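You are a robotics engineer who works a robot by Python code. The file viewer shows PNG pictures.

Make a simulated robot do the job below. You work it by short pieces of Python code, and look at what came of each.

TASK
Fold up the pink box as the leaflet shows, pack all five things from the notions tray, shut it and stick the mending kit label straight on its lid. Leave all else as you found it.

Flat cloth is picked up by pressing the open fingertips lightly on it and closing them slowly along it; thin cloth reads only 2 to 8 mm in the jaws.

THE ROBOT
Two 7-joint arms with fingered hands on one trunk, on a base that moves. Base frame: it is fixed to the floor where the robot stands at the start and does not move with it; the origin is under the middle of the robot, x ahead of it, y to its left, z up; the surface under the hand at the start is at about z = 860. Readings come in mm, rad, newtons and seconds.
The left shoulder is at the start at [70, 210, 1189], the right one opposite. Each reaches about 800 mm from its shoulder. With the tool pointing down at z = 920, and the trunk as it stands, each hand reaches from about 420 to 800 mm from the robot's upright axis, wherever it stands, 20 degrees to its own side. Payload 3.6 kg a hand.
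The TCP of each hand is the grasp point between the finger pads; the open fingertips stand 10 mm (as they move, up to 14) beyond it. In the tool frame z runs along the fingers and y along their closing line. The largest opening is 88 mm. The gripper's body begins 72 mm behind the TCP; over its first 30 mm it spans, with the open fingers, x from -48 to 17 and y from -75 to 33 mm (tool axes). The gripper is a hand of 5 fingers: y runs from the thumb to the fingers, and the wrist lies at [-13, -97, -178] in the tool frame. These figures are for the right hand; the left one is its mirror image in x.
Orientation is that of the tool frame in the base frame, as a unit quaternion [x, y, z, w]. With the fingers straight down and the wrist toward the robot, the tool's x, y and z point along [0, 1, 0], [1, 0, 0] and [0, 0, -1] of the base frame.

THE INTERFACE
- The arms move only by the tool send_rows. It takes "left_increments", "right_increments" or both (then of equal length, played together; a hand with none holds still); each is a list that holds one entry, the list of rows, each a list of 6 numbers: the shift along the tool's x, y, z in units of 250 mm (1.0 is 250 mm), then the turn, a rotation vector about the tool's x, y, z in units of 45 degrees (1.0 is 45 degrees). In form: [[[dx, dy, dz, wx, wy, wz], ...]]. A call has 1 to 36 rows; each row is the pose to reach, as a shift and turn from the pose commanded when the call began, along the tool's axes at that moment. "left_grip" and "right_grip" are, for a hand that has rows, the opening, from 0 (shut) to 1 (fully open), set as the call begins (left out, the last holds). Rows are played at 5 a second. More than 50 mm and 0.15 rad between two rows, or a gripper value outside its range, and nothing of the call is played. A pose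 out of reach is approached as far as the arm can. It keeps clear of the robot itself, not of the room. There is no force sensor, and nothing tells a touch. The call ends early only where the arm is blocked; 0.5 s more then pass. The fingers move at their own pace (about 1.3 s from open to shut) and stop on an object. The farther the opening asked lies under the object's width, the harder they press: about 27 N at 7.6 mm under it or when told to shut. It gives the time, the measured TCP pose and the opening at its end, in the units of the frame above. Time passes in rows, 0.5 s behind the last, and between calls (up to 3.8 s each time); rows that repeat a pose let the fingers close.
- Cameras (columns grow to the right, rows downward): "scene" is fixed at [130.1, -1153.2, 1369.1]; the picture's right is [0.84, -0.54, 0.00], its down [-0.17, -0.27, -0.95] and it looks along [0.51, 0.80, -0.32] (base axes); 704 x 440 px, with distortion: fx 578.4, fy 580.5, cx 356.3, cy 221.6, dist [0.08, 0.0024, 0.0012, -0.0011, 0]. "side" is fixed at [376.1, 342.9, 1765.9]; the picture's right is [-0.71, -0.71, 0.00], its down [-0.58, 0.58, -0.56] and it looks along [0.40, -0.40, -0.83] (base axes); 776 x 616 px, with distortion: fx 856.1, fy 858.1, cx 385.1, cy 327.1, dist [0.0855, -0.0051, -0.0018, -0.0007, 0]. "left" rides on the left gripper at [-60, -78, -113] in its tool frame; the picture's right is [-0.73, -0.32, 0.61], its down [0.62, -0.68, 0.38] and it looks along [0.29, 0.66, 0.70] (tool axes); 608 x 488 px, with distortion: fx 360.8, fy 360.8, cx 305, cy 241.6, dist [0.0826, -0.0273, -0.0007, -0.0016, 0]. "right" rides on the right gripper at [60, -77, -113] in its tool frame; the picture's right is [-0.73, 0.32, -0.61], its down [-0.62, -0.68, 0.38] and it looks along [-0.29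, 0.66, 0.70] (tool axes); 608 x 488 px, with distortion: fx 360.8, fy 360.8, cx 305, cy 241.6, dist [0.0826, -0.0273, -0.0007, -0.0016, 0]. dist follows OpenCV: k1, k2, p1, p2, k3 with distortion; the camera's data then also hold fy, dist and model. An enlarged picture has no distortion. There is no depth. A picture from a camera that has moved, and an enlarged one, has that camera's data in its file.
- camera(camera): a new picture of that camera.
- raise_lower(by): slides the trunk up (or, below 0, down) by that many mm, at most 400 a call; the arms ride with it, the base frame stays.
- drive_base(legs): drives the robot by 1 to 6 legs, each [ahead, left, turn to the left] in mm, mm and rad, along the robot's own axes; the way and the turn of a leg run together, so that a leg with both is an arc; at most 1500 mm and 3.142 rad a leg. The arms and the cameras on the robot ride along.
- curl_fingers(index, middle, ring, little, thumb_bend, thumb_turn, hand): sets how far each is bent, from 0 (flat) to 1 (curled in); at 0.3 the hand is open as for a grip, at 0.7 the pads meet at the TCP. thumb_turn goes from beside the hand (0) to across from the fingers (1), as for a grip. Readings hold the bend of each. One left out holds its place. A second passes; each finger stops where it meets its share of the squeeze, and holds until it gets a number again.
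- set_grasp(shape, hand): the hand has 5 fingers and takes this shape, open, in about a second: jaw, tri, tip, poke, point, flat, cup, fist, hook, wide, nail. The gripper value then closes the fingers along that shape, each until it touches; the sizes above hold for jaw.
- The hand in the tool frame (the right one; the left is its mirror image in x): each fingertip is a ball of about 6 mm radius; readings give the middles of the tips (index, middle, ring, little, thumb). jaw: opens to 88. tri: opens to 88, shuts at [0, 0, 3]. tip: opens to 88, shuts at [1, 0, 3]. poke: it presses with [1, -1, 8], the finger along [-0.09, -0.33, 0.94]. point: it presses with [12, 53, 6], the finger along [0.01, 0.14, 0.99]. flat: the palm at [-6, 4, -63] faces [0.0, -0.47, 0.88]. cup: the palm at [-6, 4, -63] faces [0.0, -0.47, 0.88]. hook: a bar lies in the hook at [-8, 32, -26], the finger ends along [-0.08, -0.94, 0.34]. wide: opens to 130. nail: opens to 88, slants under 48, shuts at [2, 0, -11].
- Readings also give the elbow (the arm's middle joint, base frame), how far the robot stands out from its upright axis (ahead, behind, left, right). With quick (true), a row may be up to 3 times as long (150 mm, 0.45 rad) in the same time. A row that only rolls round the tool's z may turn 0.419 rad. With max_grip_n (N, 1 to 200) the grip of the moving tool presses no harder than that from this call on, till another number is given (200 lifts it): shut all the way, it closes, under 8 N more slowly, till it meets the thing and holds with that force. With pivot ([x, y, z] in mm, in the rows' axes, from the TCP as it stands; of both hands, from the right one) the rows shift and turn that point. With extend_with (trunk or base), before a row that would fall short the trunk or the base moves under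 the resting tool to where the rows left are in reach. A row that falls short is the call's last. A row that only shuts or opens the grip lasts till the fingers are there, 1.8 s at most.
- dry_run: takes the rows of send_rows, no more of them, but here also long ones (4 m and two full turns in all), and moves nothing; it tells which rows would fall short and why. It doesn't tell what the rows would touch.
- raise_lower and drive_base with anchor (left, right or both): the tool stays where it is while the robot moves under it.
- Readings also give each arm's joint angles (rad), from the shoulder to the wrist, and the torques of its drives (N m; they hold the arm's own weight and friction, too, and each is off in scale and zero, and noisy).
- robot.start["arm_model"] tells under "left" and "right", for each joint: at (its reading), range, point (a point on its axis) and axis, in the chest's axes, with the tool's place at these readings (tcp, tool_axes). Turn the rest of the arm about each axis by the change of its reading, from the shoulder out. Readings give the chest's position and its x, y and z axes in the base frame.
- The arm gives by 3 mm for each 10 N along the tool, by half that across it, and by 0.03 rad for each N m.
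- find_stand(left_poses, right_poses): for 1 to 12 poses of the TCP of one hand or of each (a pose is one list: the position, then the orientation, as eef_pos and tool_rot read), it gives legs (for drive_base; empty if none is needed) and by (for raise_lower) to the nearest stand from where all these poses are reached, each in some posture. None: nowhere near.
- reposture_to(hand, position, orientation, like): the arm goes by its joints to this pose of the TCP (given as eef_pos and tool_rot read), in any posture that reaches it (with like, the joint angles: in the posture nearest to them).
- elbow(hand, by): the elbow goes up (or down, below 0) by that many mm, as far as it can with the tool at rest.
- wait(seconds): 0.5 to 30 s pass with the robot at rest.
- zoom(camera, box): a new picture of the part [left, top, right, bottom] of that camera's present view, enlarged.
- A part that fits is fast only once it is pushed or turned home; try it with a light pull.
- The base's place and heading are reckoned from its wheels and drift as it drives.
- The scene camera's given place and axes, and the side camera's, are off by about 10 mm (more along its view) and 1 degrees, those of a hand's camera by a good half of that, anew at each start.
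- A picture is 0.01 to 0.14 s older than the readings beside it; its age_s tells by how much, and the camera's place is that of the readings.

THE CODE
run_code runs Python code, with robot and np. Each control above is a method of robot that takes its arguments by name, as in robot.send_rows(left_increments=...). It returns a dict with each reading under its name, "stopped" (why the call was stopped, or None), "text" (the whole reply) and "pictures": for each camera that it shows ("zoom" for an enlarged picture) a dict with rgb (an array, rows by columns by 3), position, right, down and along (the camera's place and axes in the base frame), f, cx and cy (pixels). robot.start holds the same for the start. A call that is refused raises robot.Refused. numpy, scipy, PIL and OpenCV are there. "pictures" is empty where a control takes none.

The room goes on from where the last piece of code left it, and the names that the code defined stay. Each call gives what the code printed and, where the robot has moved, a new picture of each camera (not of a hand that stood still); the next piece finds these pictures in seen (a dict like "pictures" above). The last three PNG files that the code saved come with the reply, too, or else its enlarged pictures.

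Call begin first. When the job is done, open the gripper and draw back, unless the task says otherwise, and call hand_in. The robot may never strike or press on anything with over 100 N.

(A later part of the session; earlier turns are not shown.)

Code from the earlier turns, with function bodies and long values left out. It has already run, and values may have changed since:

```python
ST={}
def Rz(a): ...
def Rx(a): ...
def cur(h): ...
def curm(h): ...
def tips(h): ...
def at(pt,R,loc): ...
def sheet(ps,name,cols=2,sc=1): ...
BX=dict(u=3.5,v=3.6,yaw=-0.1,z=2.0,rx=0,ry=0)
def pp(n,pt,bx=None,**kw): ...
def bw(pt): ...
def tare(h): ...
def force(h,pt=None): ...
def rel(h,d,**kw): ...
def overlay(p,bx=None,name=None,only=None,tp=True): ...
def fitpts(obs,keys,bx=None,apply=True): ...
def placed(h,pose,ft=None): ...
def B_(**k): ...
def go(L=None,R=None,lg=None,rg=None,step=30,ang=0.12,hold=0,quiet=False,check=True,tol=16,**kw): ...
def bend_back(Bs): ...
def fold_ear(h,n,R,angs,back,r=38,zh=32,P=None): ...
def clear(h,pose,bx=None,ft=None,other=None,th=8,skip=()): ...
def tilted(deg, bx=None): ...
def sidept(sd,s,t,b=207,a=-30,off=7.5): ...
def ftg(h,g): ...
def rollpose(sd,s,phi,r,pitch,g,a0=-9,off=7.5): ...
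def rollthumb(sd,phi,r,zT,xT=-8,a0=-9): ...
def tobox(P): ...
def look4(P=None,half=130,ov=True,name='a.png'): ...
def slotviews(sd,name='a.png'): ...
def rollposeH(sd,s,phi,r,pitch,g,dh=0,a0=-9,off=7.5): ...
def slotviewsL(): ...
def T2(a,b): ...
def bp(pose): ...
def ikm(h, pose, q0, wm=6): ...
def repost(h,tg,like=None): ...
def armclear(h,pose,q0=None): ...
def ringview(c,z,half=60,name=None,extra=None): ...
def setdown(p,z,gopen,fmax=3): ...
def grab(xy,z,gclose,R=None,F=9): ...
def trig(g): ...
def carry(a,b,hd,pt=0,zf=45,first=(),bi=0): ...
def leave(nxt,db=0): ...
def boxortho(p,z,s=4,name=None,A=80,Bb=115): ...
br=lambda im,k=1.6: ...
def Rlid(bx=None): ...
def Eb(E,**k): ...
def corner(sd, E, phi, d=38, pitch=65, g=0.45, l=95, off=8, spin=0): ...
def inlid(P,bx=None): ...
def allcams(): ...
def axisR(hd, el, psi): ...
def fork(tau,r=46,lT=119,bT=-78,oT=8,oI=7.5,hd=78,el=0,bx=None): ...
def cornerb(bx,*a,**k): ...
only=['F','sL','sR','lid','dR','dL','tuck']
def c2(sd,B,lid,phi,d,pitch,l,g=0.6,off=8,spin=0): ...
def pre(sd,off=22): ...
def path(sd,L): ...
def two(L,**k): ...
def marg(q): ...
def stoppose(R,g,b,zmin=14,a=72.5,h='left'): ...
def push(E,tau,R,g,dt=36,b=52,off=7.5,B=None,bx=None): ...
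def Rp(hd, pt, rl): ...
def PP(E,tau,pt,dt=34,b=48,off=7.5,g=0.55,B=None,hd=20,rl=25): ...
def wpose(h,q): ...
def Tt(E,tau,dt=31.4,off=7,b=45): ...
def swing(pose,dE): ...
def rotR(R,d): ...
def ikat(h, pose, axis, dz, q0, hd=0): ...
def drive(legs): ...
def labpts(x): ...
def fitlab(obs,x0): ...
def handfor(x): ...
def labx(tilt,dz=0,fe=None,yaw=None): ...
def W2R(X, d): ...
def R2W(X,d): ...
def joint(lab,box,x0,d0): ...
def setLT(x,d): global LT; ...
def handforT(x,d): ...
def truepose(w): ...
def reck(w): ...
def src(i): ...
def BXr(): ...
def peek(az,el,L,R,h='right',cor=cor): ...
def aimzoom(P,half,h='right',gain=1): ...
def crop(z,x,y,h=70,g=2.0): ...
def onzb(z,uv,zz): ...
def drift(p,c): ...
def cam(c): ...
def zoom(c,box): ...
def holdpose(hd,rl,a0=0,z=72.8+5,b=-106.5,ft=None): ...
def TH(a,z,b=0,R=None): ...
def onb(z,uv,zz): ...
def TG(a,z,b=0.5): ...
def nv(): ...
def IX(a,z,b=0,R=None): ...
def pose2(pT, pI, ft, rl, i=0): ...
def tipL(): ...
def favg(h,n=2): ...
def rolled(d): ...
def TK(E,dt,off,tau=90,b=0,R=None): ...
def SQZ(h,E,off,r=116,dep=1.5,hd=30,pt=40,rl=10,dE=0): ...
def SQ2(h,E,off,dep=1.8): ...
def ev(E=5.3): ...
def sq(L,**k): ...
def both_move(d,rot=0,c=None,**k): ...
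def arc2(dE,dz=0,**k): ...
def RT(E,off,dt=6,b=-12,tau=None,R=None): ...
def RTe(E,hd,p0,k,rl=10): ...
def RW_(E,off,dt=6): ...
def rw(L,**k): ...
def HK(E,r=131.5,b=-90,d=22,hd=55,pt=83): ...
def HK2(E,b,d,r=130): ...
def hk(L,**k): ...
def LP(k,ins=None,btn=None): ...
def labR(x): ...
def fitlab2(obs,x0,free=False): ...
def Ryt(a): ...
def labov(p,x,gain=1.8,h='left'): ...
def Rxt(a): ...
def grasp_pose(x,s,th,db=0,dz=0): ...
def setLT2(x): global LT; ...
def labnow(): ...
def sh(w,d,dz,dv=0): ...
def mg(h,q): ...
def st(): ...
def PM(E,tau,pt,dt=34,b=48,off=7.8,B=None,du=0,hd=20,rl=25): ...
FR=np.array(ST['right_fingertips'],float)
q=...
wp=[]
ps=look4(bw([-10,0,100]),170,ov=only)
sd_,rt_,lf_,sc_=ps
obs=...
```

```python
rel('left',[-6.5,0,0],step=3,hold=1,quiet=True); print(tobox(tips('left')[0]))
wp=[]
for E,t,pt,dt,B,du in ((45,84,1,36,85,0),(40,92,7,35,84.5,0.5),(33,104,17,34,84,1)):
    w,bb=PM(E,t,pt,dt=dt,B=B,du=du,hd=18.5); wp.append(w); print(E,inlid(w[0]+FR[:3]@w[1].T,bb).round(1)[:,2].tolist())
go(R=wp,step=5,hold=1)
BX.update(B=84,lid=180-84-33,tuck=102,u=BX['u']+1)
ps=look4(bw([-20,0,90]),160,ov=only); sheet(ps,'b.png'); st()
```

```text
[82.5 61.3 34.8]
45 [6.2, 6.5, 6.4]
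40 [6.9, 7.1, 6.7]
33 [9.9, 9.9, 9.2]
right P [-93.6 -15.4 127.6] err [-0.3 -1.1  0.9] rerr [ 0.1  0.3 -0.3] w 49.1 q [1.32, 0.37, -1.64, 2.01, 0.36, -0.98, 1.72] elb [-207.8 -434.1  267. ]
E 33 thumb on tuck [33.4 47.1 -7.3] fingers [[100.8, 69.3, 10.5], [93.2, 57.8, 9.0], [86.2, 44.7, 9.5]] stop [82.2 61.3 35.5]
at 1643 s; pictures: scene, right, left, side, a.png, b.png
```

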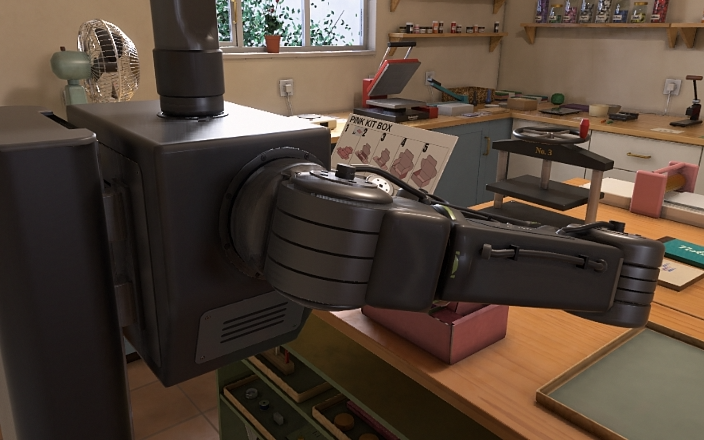

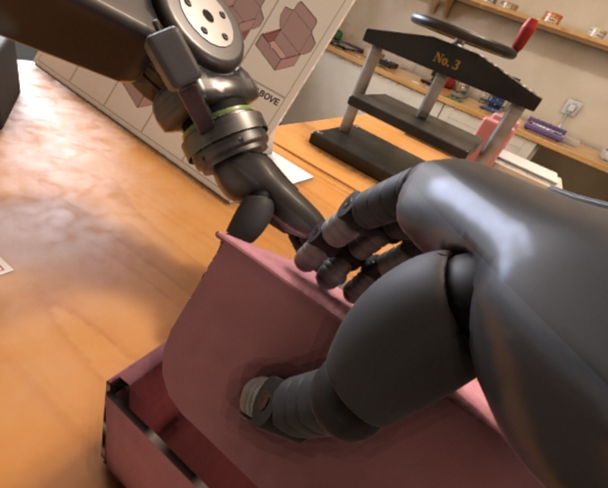

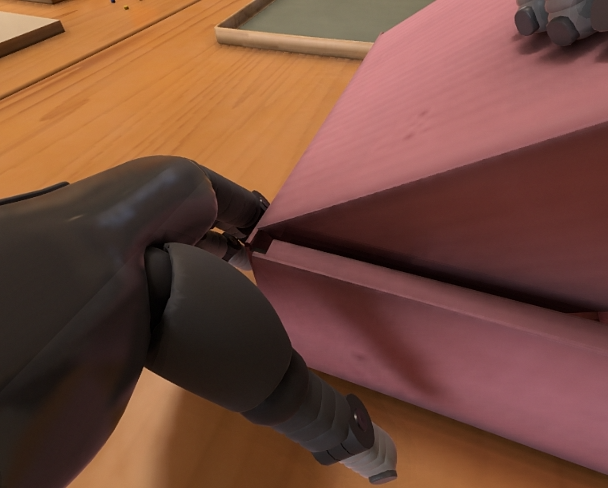

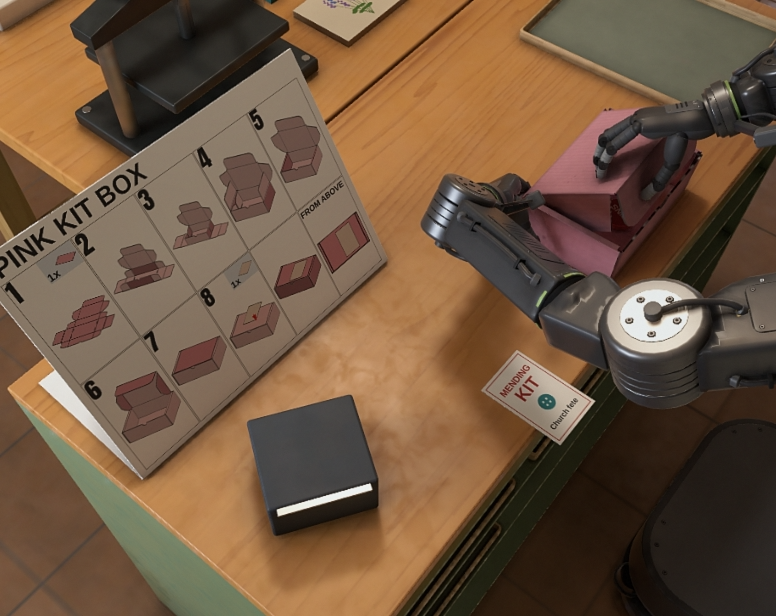

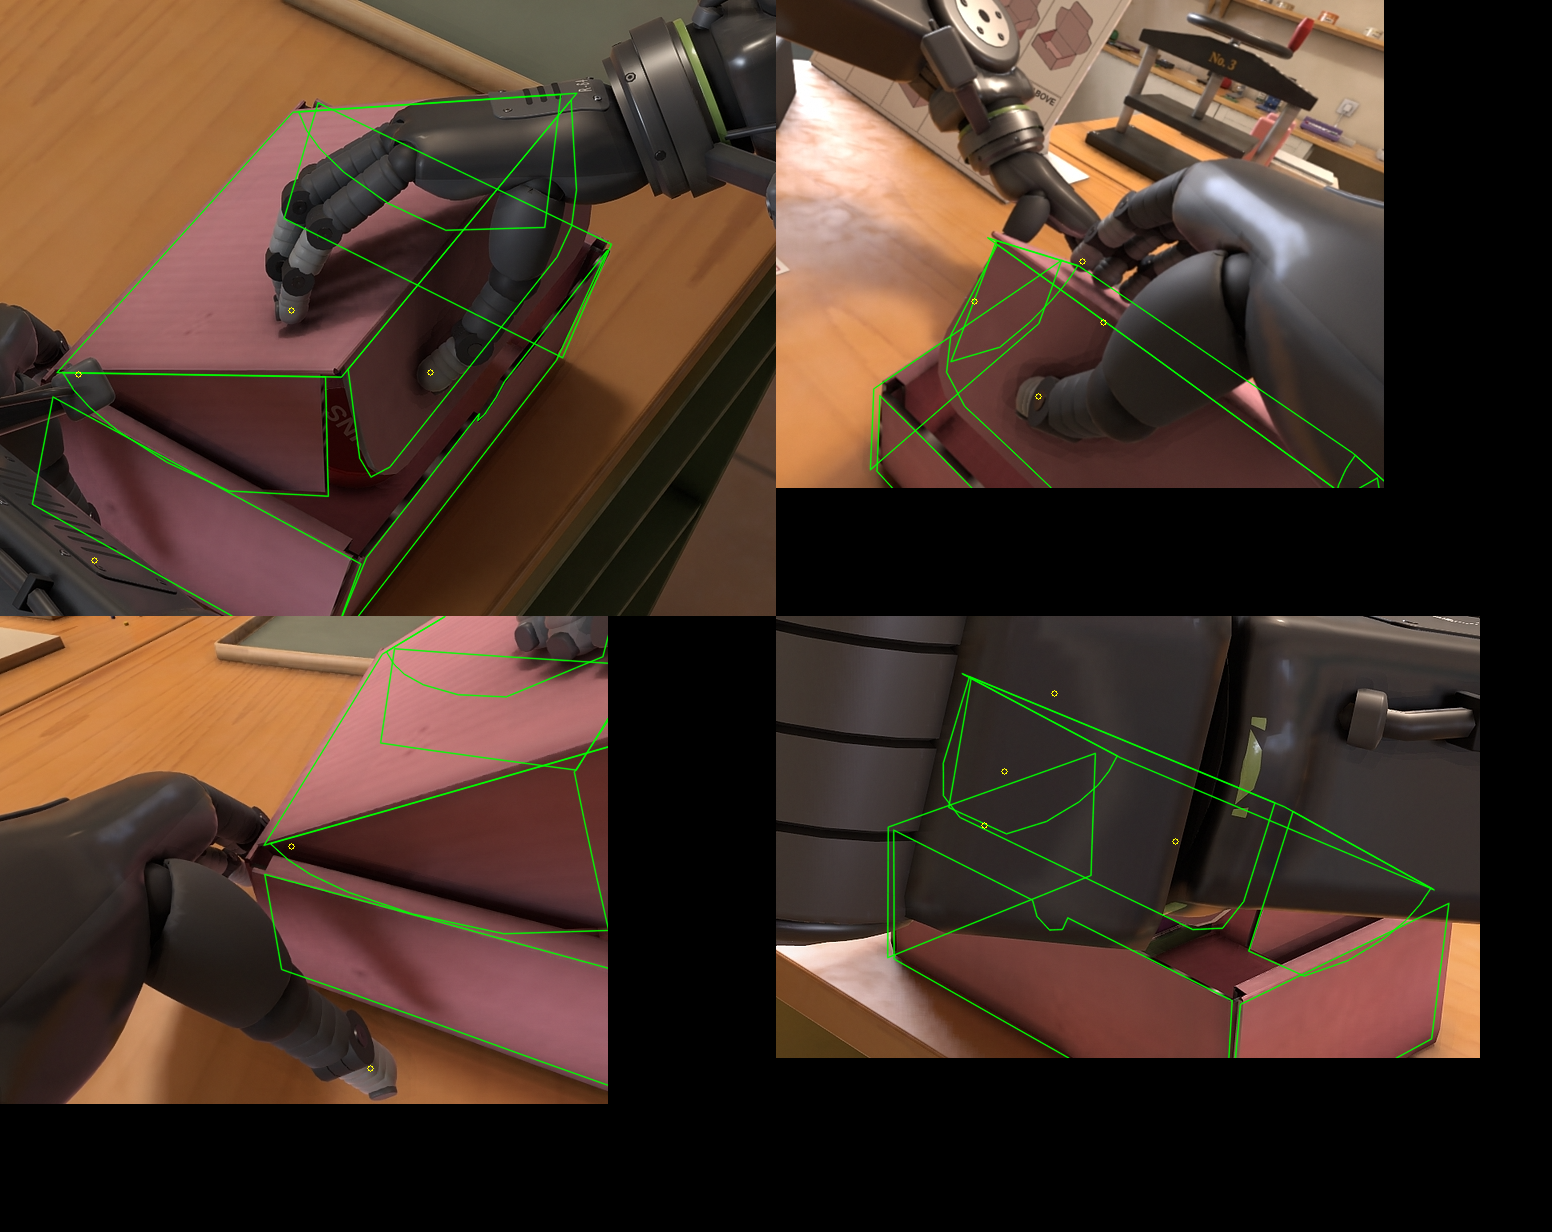

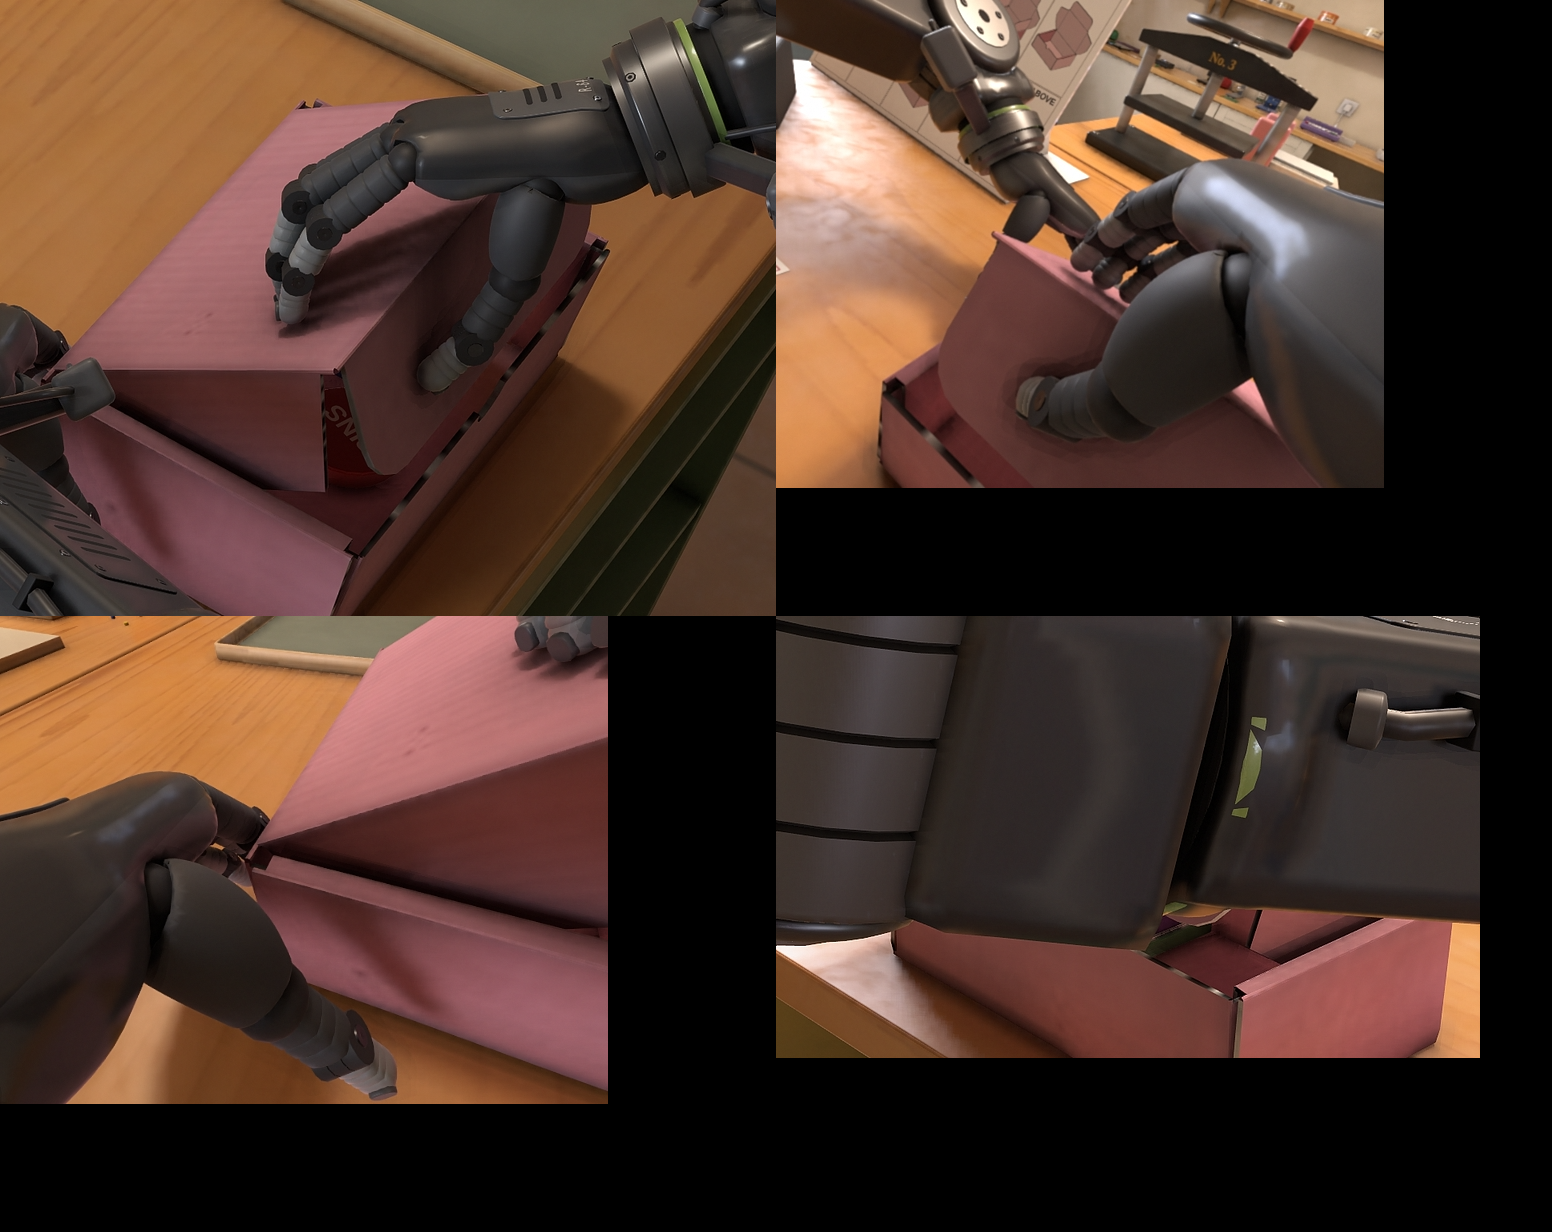

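```python
sd_,rt_,lf_,sc_=ps
obs=[(sd_,'lid',(275,97),(337,372)),(sd_,'tuck',(338,72),(398,471)),(sd_,'tuck',(332,86),(378,474)),(sd_,'dL',(247,157),(324,491)),(sd_,'F',(-139,105),(358,556)),(sd_,'F',(-139,-105),(607,248)),(sd_,'sR',(71,-177.5),(312,101)),
(rt_,'lid',(275,97),(993-776,234)),(rt_,'F',(-139,105),(884-776,392)),(rt_,'sL',(-71,108),(880-776,455)),(rt_,'tuck',(332,86),(943-776,400)),
(lf_,'sL',(71,177.5),(253,871-616)),(lf_,'lid',(139.5,97),(258,843-616)),
(sc_,'sR',(-71,-177.5),(1243-776,999-616)),(sc_,'sL',(-71,108),(893-776,953-616)),(sc_,'sR',(71,-108),(1438-776,1041-616))]
fitpts(obs,['u','v','yaw','B','F','lid','tuck'])
st(); E0=180-BX['B']-BX['lid']
wall=tobox(pp('F',[-139,30,1.5])); print('wall',wall)
gap=99
for dE in (0,3,6,9,12):
    tp=tobox(pp('tuck',[338,0,-1.5],B_(lid=BX['lid']+dE))); print(E0-dE,tp.round(1))
    gap=min(gap,tp[0]-wall[0])
print(gap)
if gap>1.5:
    Pc,Rc=cur('right'); p1=(Pc+Tt(E0,BX['tuck']+2)-Tt(E0,BX['tuck']),Rc)
    wp=[swing(p1,d) for d in (3,6.5,E0-21)]
    go(R=wp,step=3,hold=1)
    BX.update(tuck=BX['tuck']+1,lid=180-BX['B']-21)
ps=look4(bw([-30,0,80]),150,ov=only); sheet(ps,'b.png'); st()
```

```text
{'u': -61.1, 'v': -69.9, 'yaw': -0.0, 'B': 86.3, 'F': 86.3, 'lid': 60.5, 'tuck': 96.8} res mm [0.5, 1.9, 0.6, 0.6, 1.0, 1.0, 1.3, 0.5, 0.5, 2.8, 11.6, 1.1, 0.8, 1.0, 0.9, 1.9]
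E 33.2 thumb on tuck [35.4 46.8 -5.6] fingers [[102.3, 69.4, 8.9], [94.6, 58.1, 7.5], [87.5, 45.0, 8.1]] stop [77.5 62.2 35.5]
wall [-72.9  30.   71.1]
33.2 [-69.2   0.   89.9]
30.200000000000003 [-69.9   0.   82.4]
27.200000000000003 [-70.2   0.   74.9]
24.200000000000003 [-70.2   0.   67.4]
21.200000000000003 [-69.7   0.   59.8]
2.6035022239942975
right P [-102.2  -15.5  103.3] err [-0.8 -1.1  0.7] rerr [ 0.1  0.2 -0.3] w 51.8 q [1.2, 0.36, -1.71, 2.04, -0.04, -1.04, 1.78] elb [-220.3 -431.8  232.3]
E 21.0 thumb on tuck [37.2 46.  -5.2] fingers [[101.5, 69.4, 8.5], [93.8, 58.0, 7.2], [86.8, 44.9, 7.9]] stop [78.  62.6 35.8]
at 1645 s; pictures: scene, right, side, a.png, b.png
```

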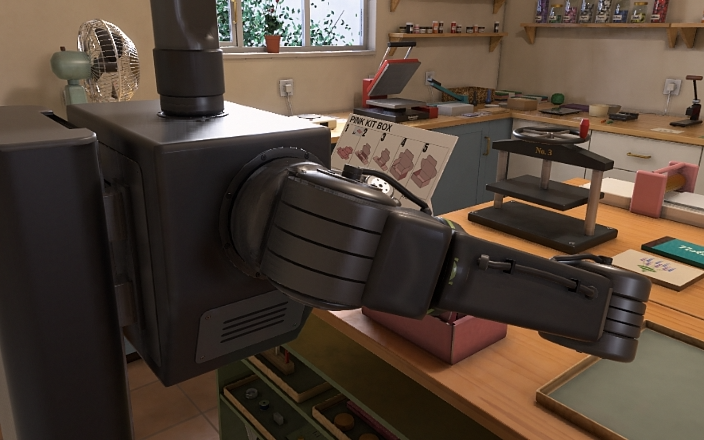

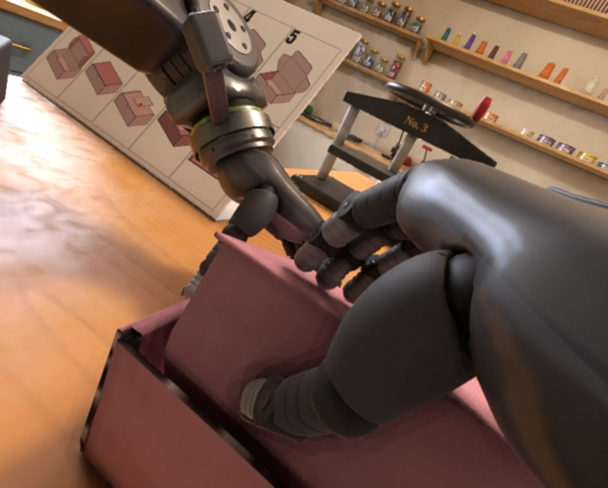

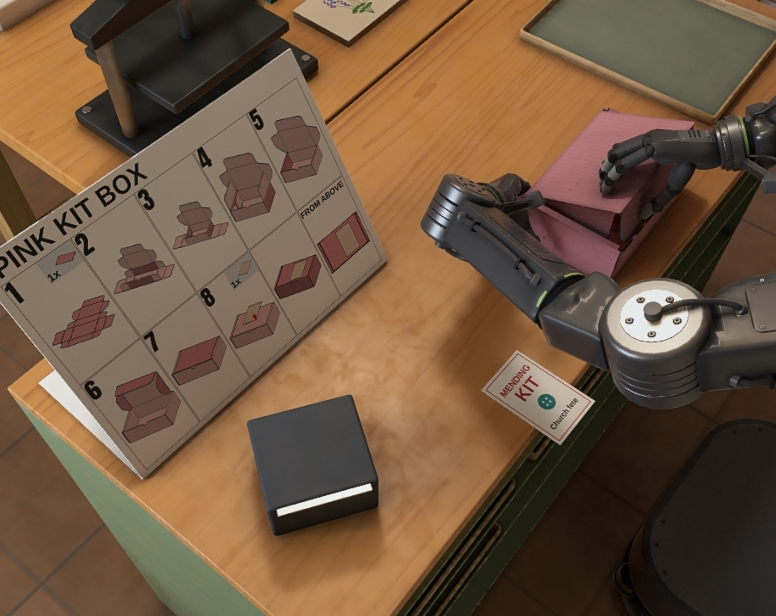

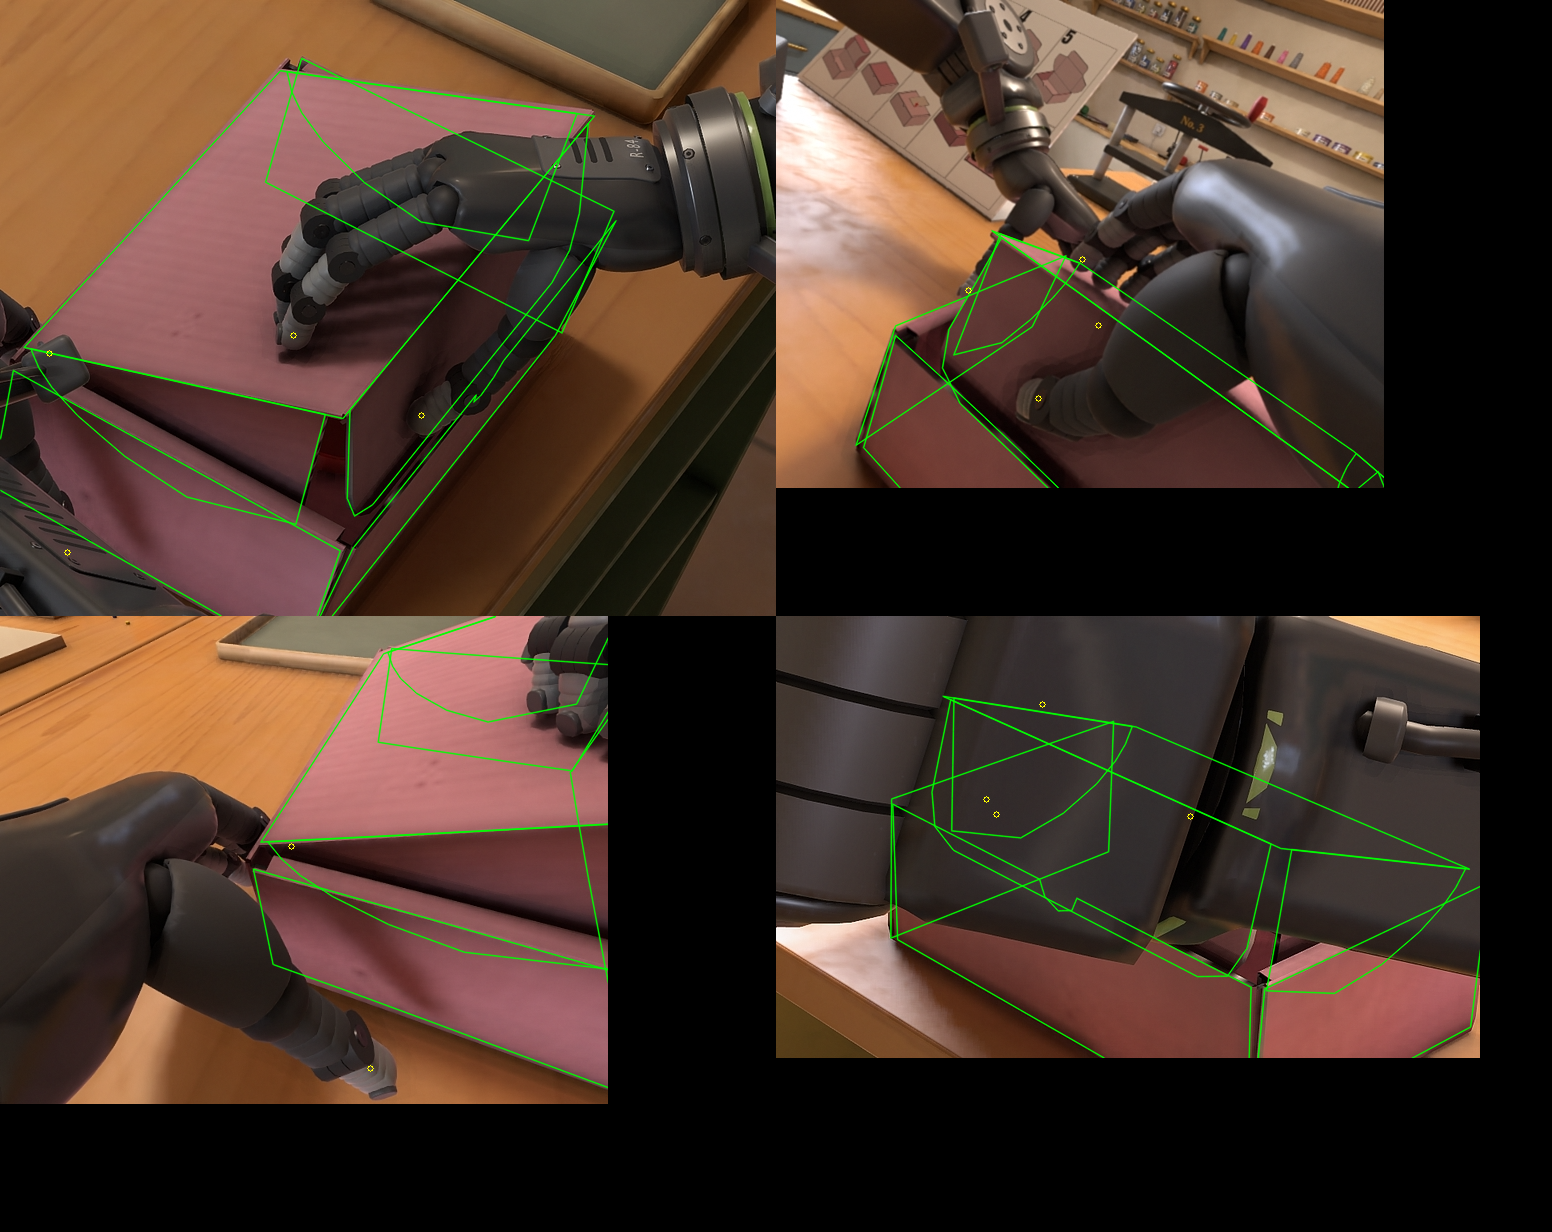

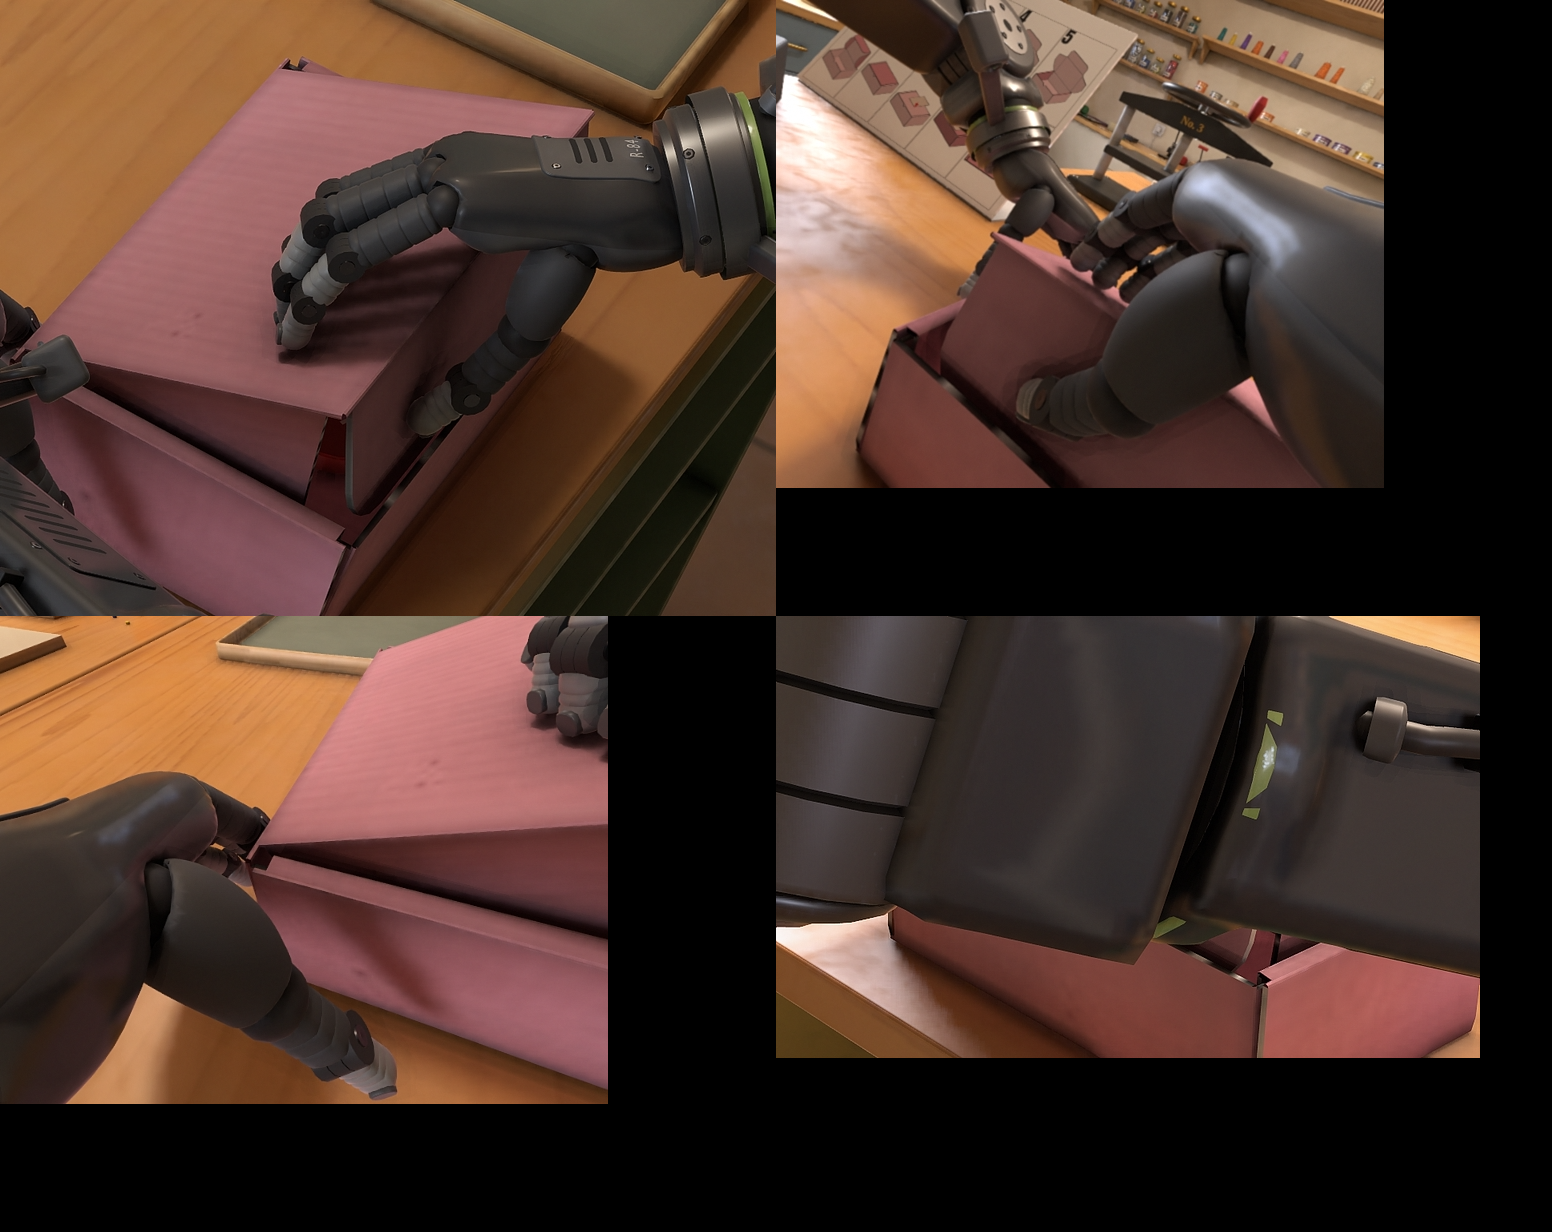

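```python
Pc,Rc=cur('right'); Fm=np.array(ST['right_fingertips'][1],float); Fw=Pc+Rc@Fm
print(inlid(Fw),tobox(Fw))
ax=Rz(BX['yaw'])@[0,1,0]
wp=[at(Fw+[-1,0,-3],Rc,Fm),at(Fw+[-2,0,-5],rotR(Rc,12),Fm),at(Fw+[-3,0,-8],rotR(Rc,26),Fm),at(Fw+[-6,0,-20],rotR(Rc,30),Fm)]
for w in wp: print(tobox(w[0]+w[1]@np.array(ST['right_fingertips'][4])).round(1),tobox(w[0]+w[1]@Fm).round(1))
go(R=wp,step=4,ang=0.06,hold=1)
BX.update(tuck=95,lid=180-BX['B']-9)
ps=look4(bw([-30,0,80]),150,ov=only); print(tobox(tips('right')).round(1))
```

```text
[92.9 59.3  7. ] [-10.8  59.3 111.6]
[-66.6  47.   81.3] [-11.8  59.3 108.6]
[-72.1  47.   91.3] [-12.8  59.3 106.6]
[-75.   47.  103.1] [-13.8  59.3 103.6]
[-77.9  47.   95.4] [-16.8  59.3  91.6]
right P [-107.1  -15.7   99.3] err [ 0.8 -1.4  0.7] rerr [-0.1 -0.3  0.1] w 48.7 q [1.35, 0.36, -1.66, 1.91, 0.71, -0.88, 1.66] elb [-203.7 -431.3  279.9]
[[-19.9  69.3  99.2]
 [-15.9  57.9  92.4]
 [-10.5  45.1  88. ]
 [ -4.   29.   89.5]
 [-76.4  45.4  96.2]]
at 1648 s; pictures: scene, right, side, a.png
```

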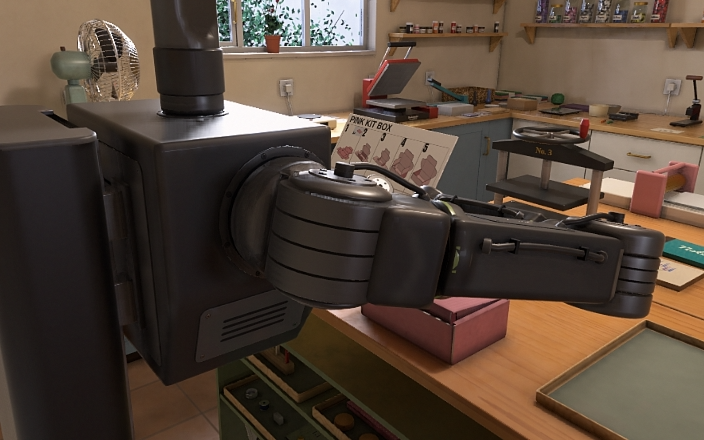

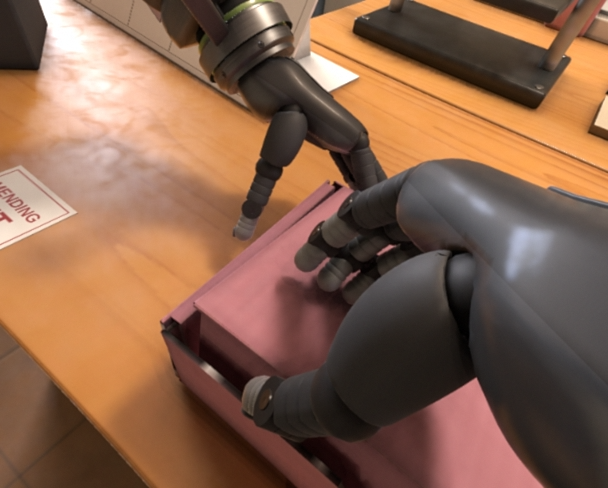

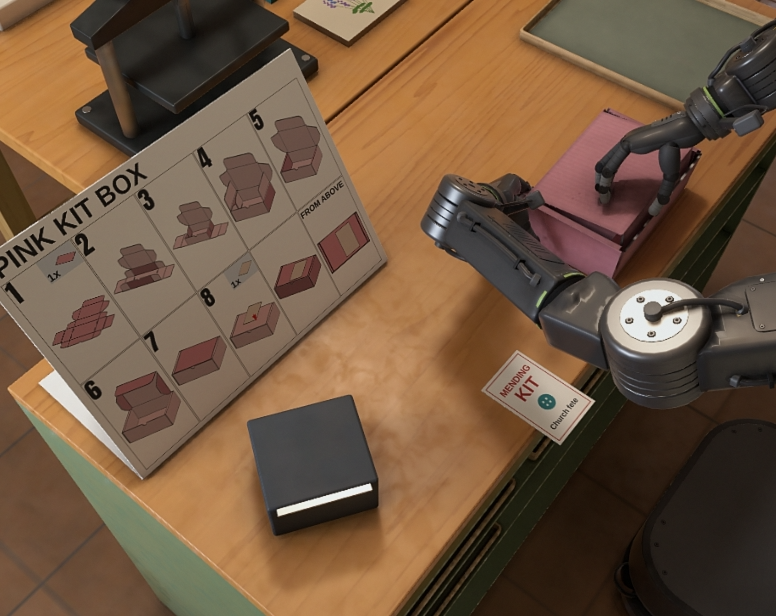

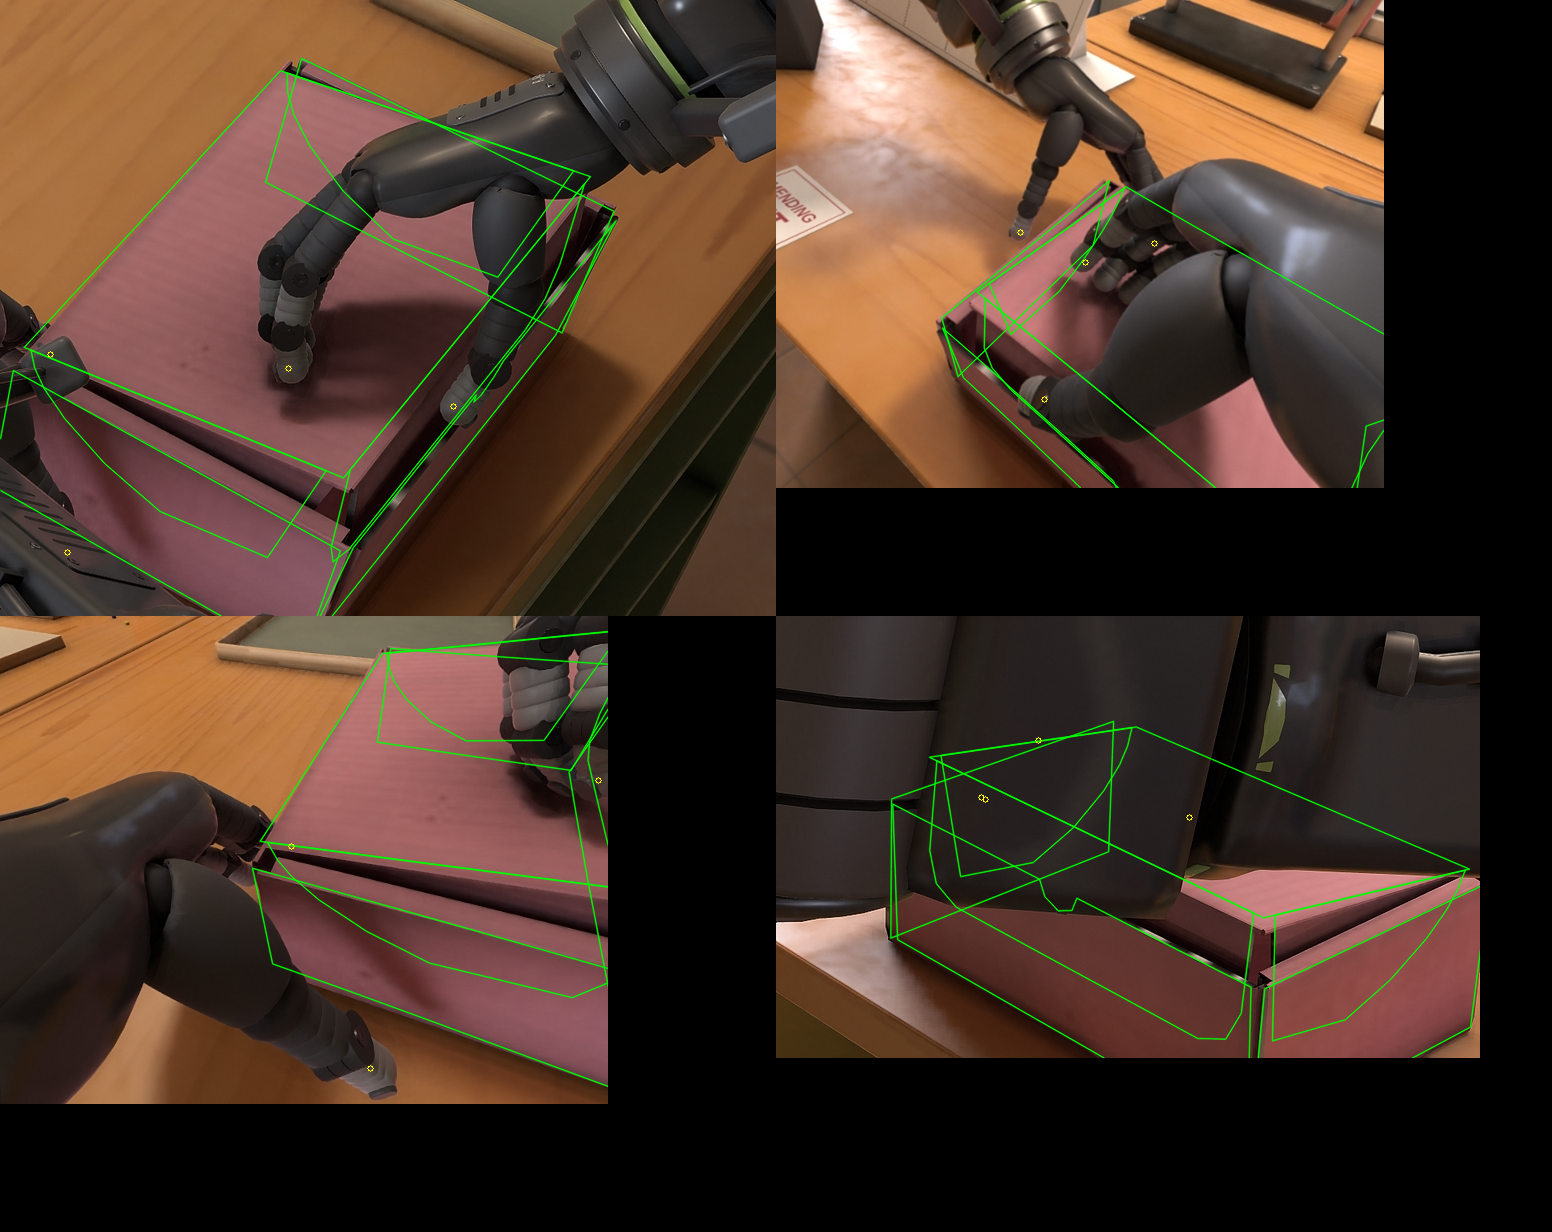

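```python
tare('right')
for k in range(7):
    dz=-3 if k<2 else -1.5
    rel('right',[-0.4,0,dz],quiet=True,hold=1); f=force('right'); print(f.round(1),tobox(tips('right')[2]).round(1))
    if f[2]>6.5: break
BX.update(tuck=86,lid=180-BX['B'])
ps=look4(bw([-10,0,60]),160,ov=only); sheet(ps,'b.png')
```

```text
[-0.4 -2.3  0.5] [-12.3  43.8  85.2]
[-1.1 -2.8 -1. ] [-13.1  46.2  83.3]
[-1.1 -2.9 -0. ] [-13.   44.7  81.5]
[-1.3 -2.7  0.2] [-11.6  46.1  77.4]
[-0.6 -2.8 -0.3] [-12.   45.8  76. ]
[-0.1 -0.8 -0.1] [-14.5  45.6  75.1]
[ 0.3 -2.1  3.1] [-14.   45.2  75.5]
at 1653 s; pictures: scene, right, side, a.png, b.png
```

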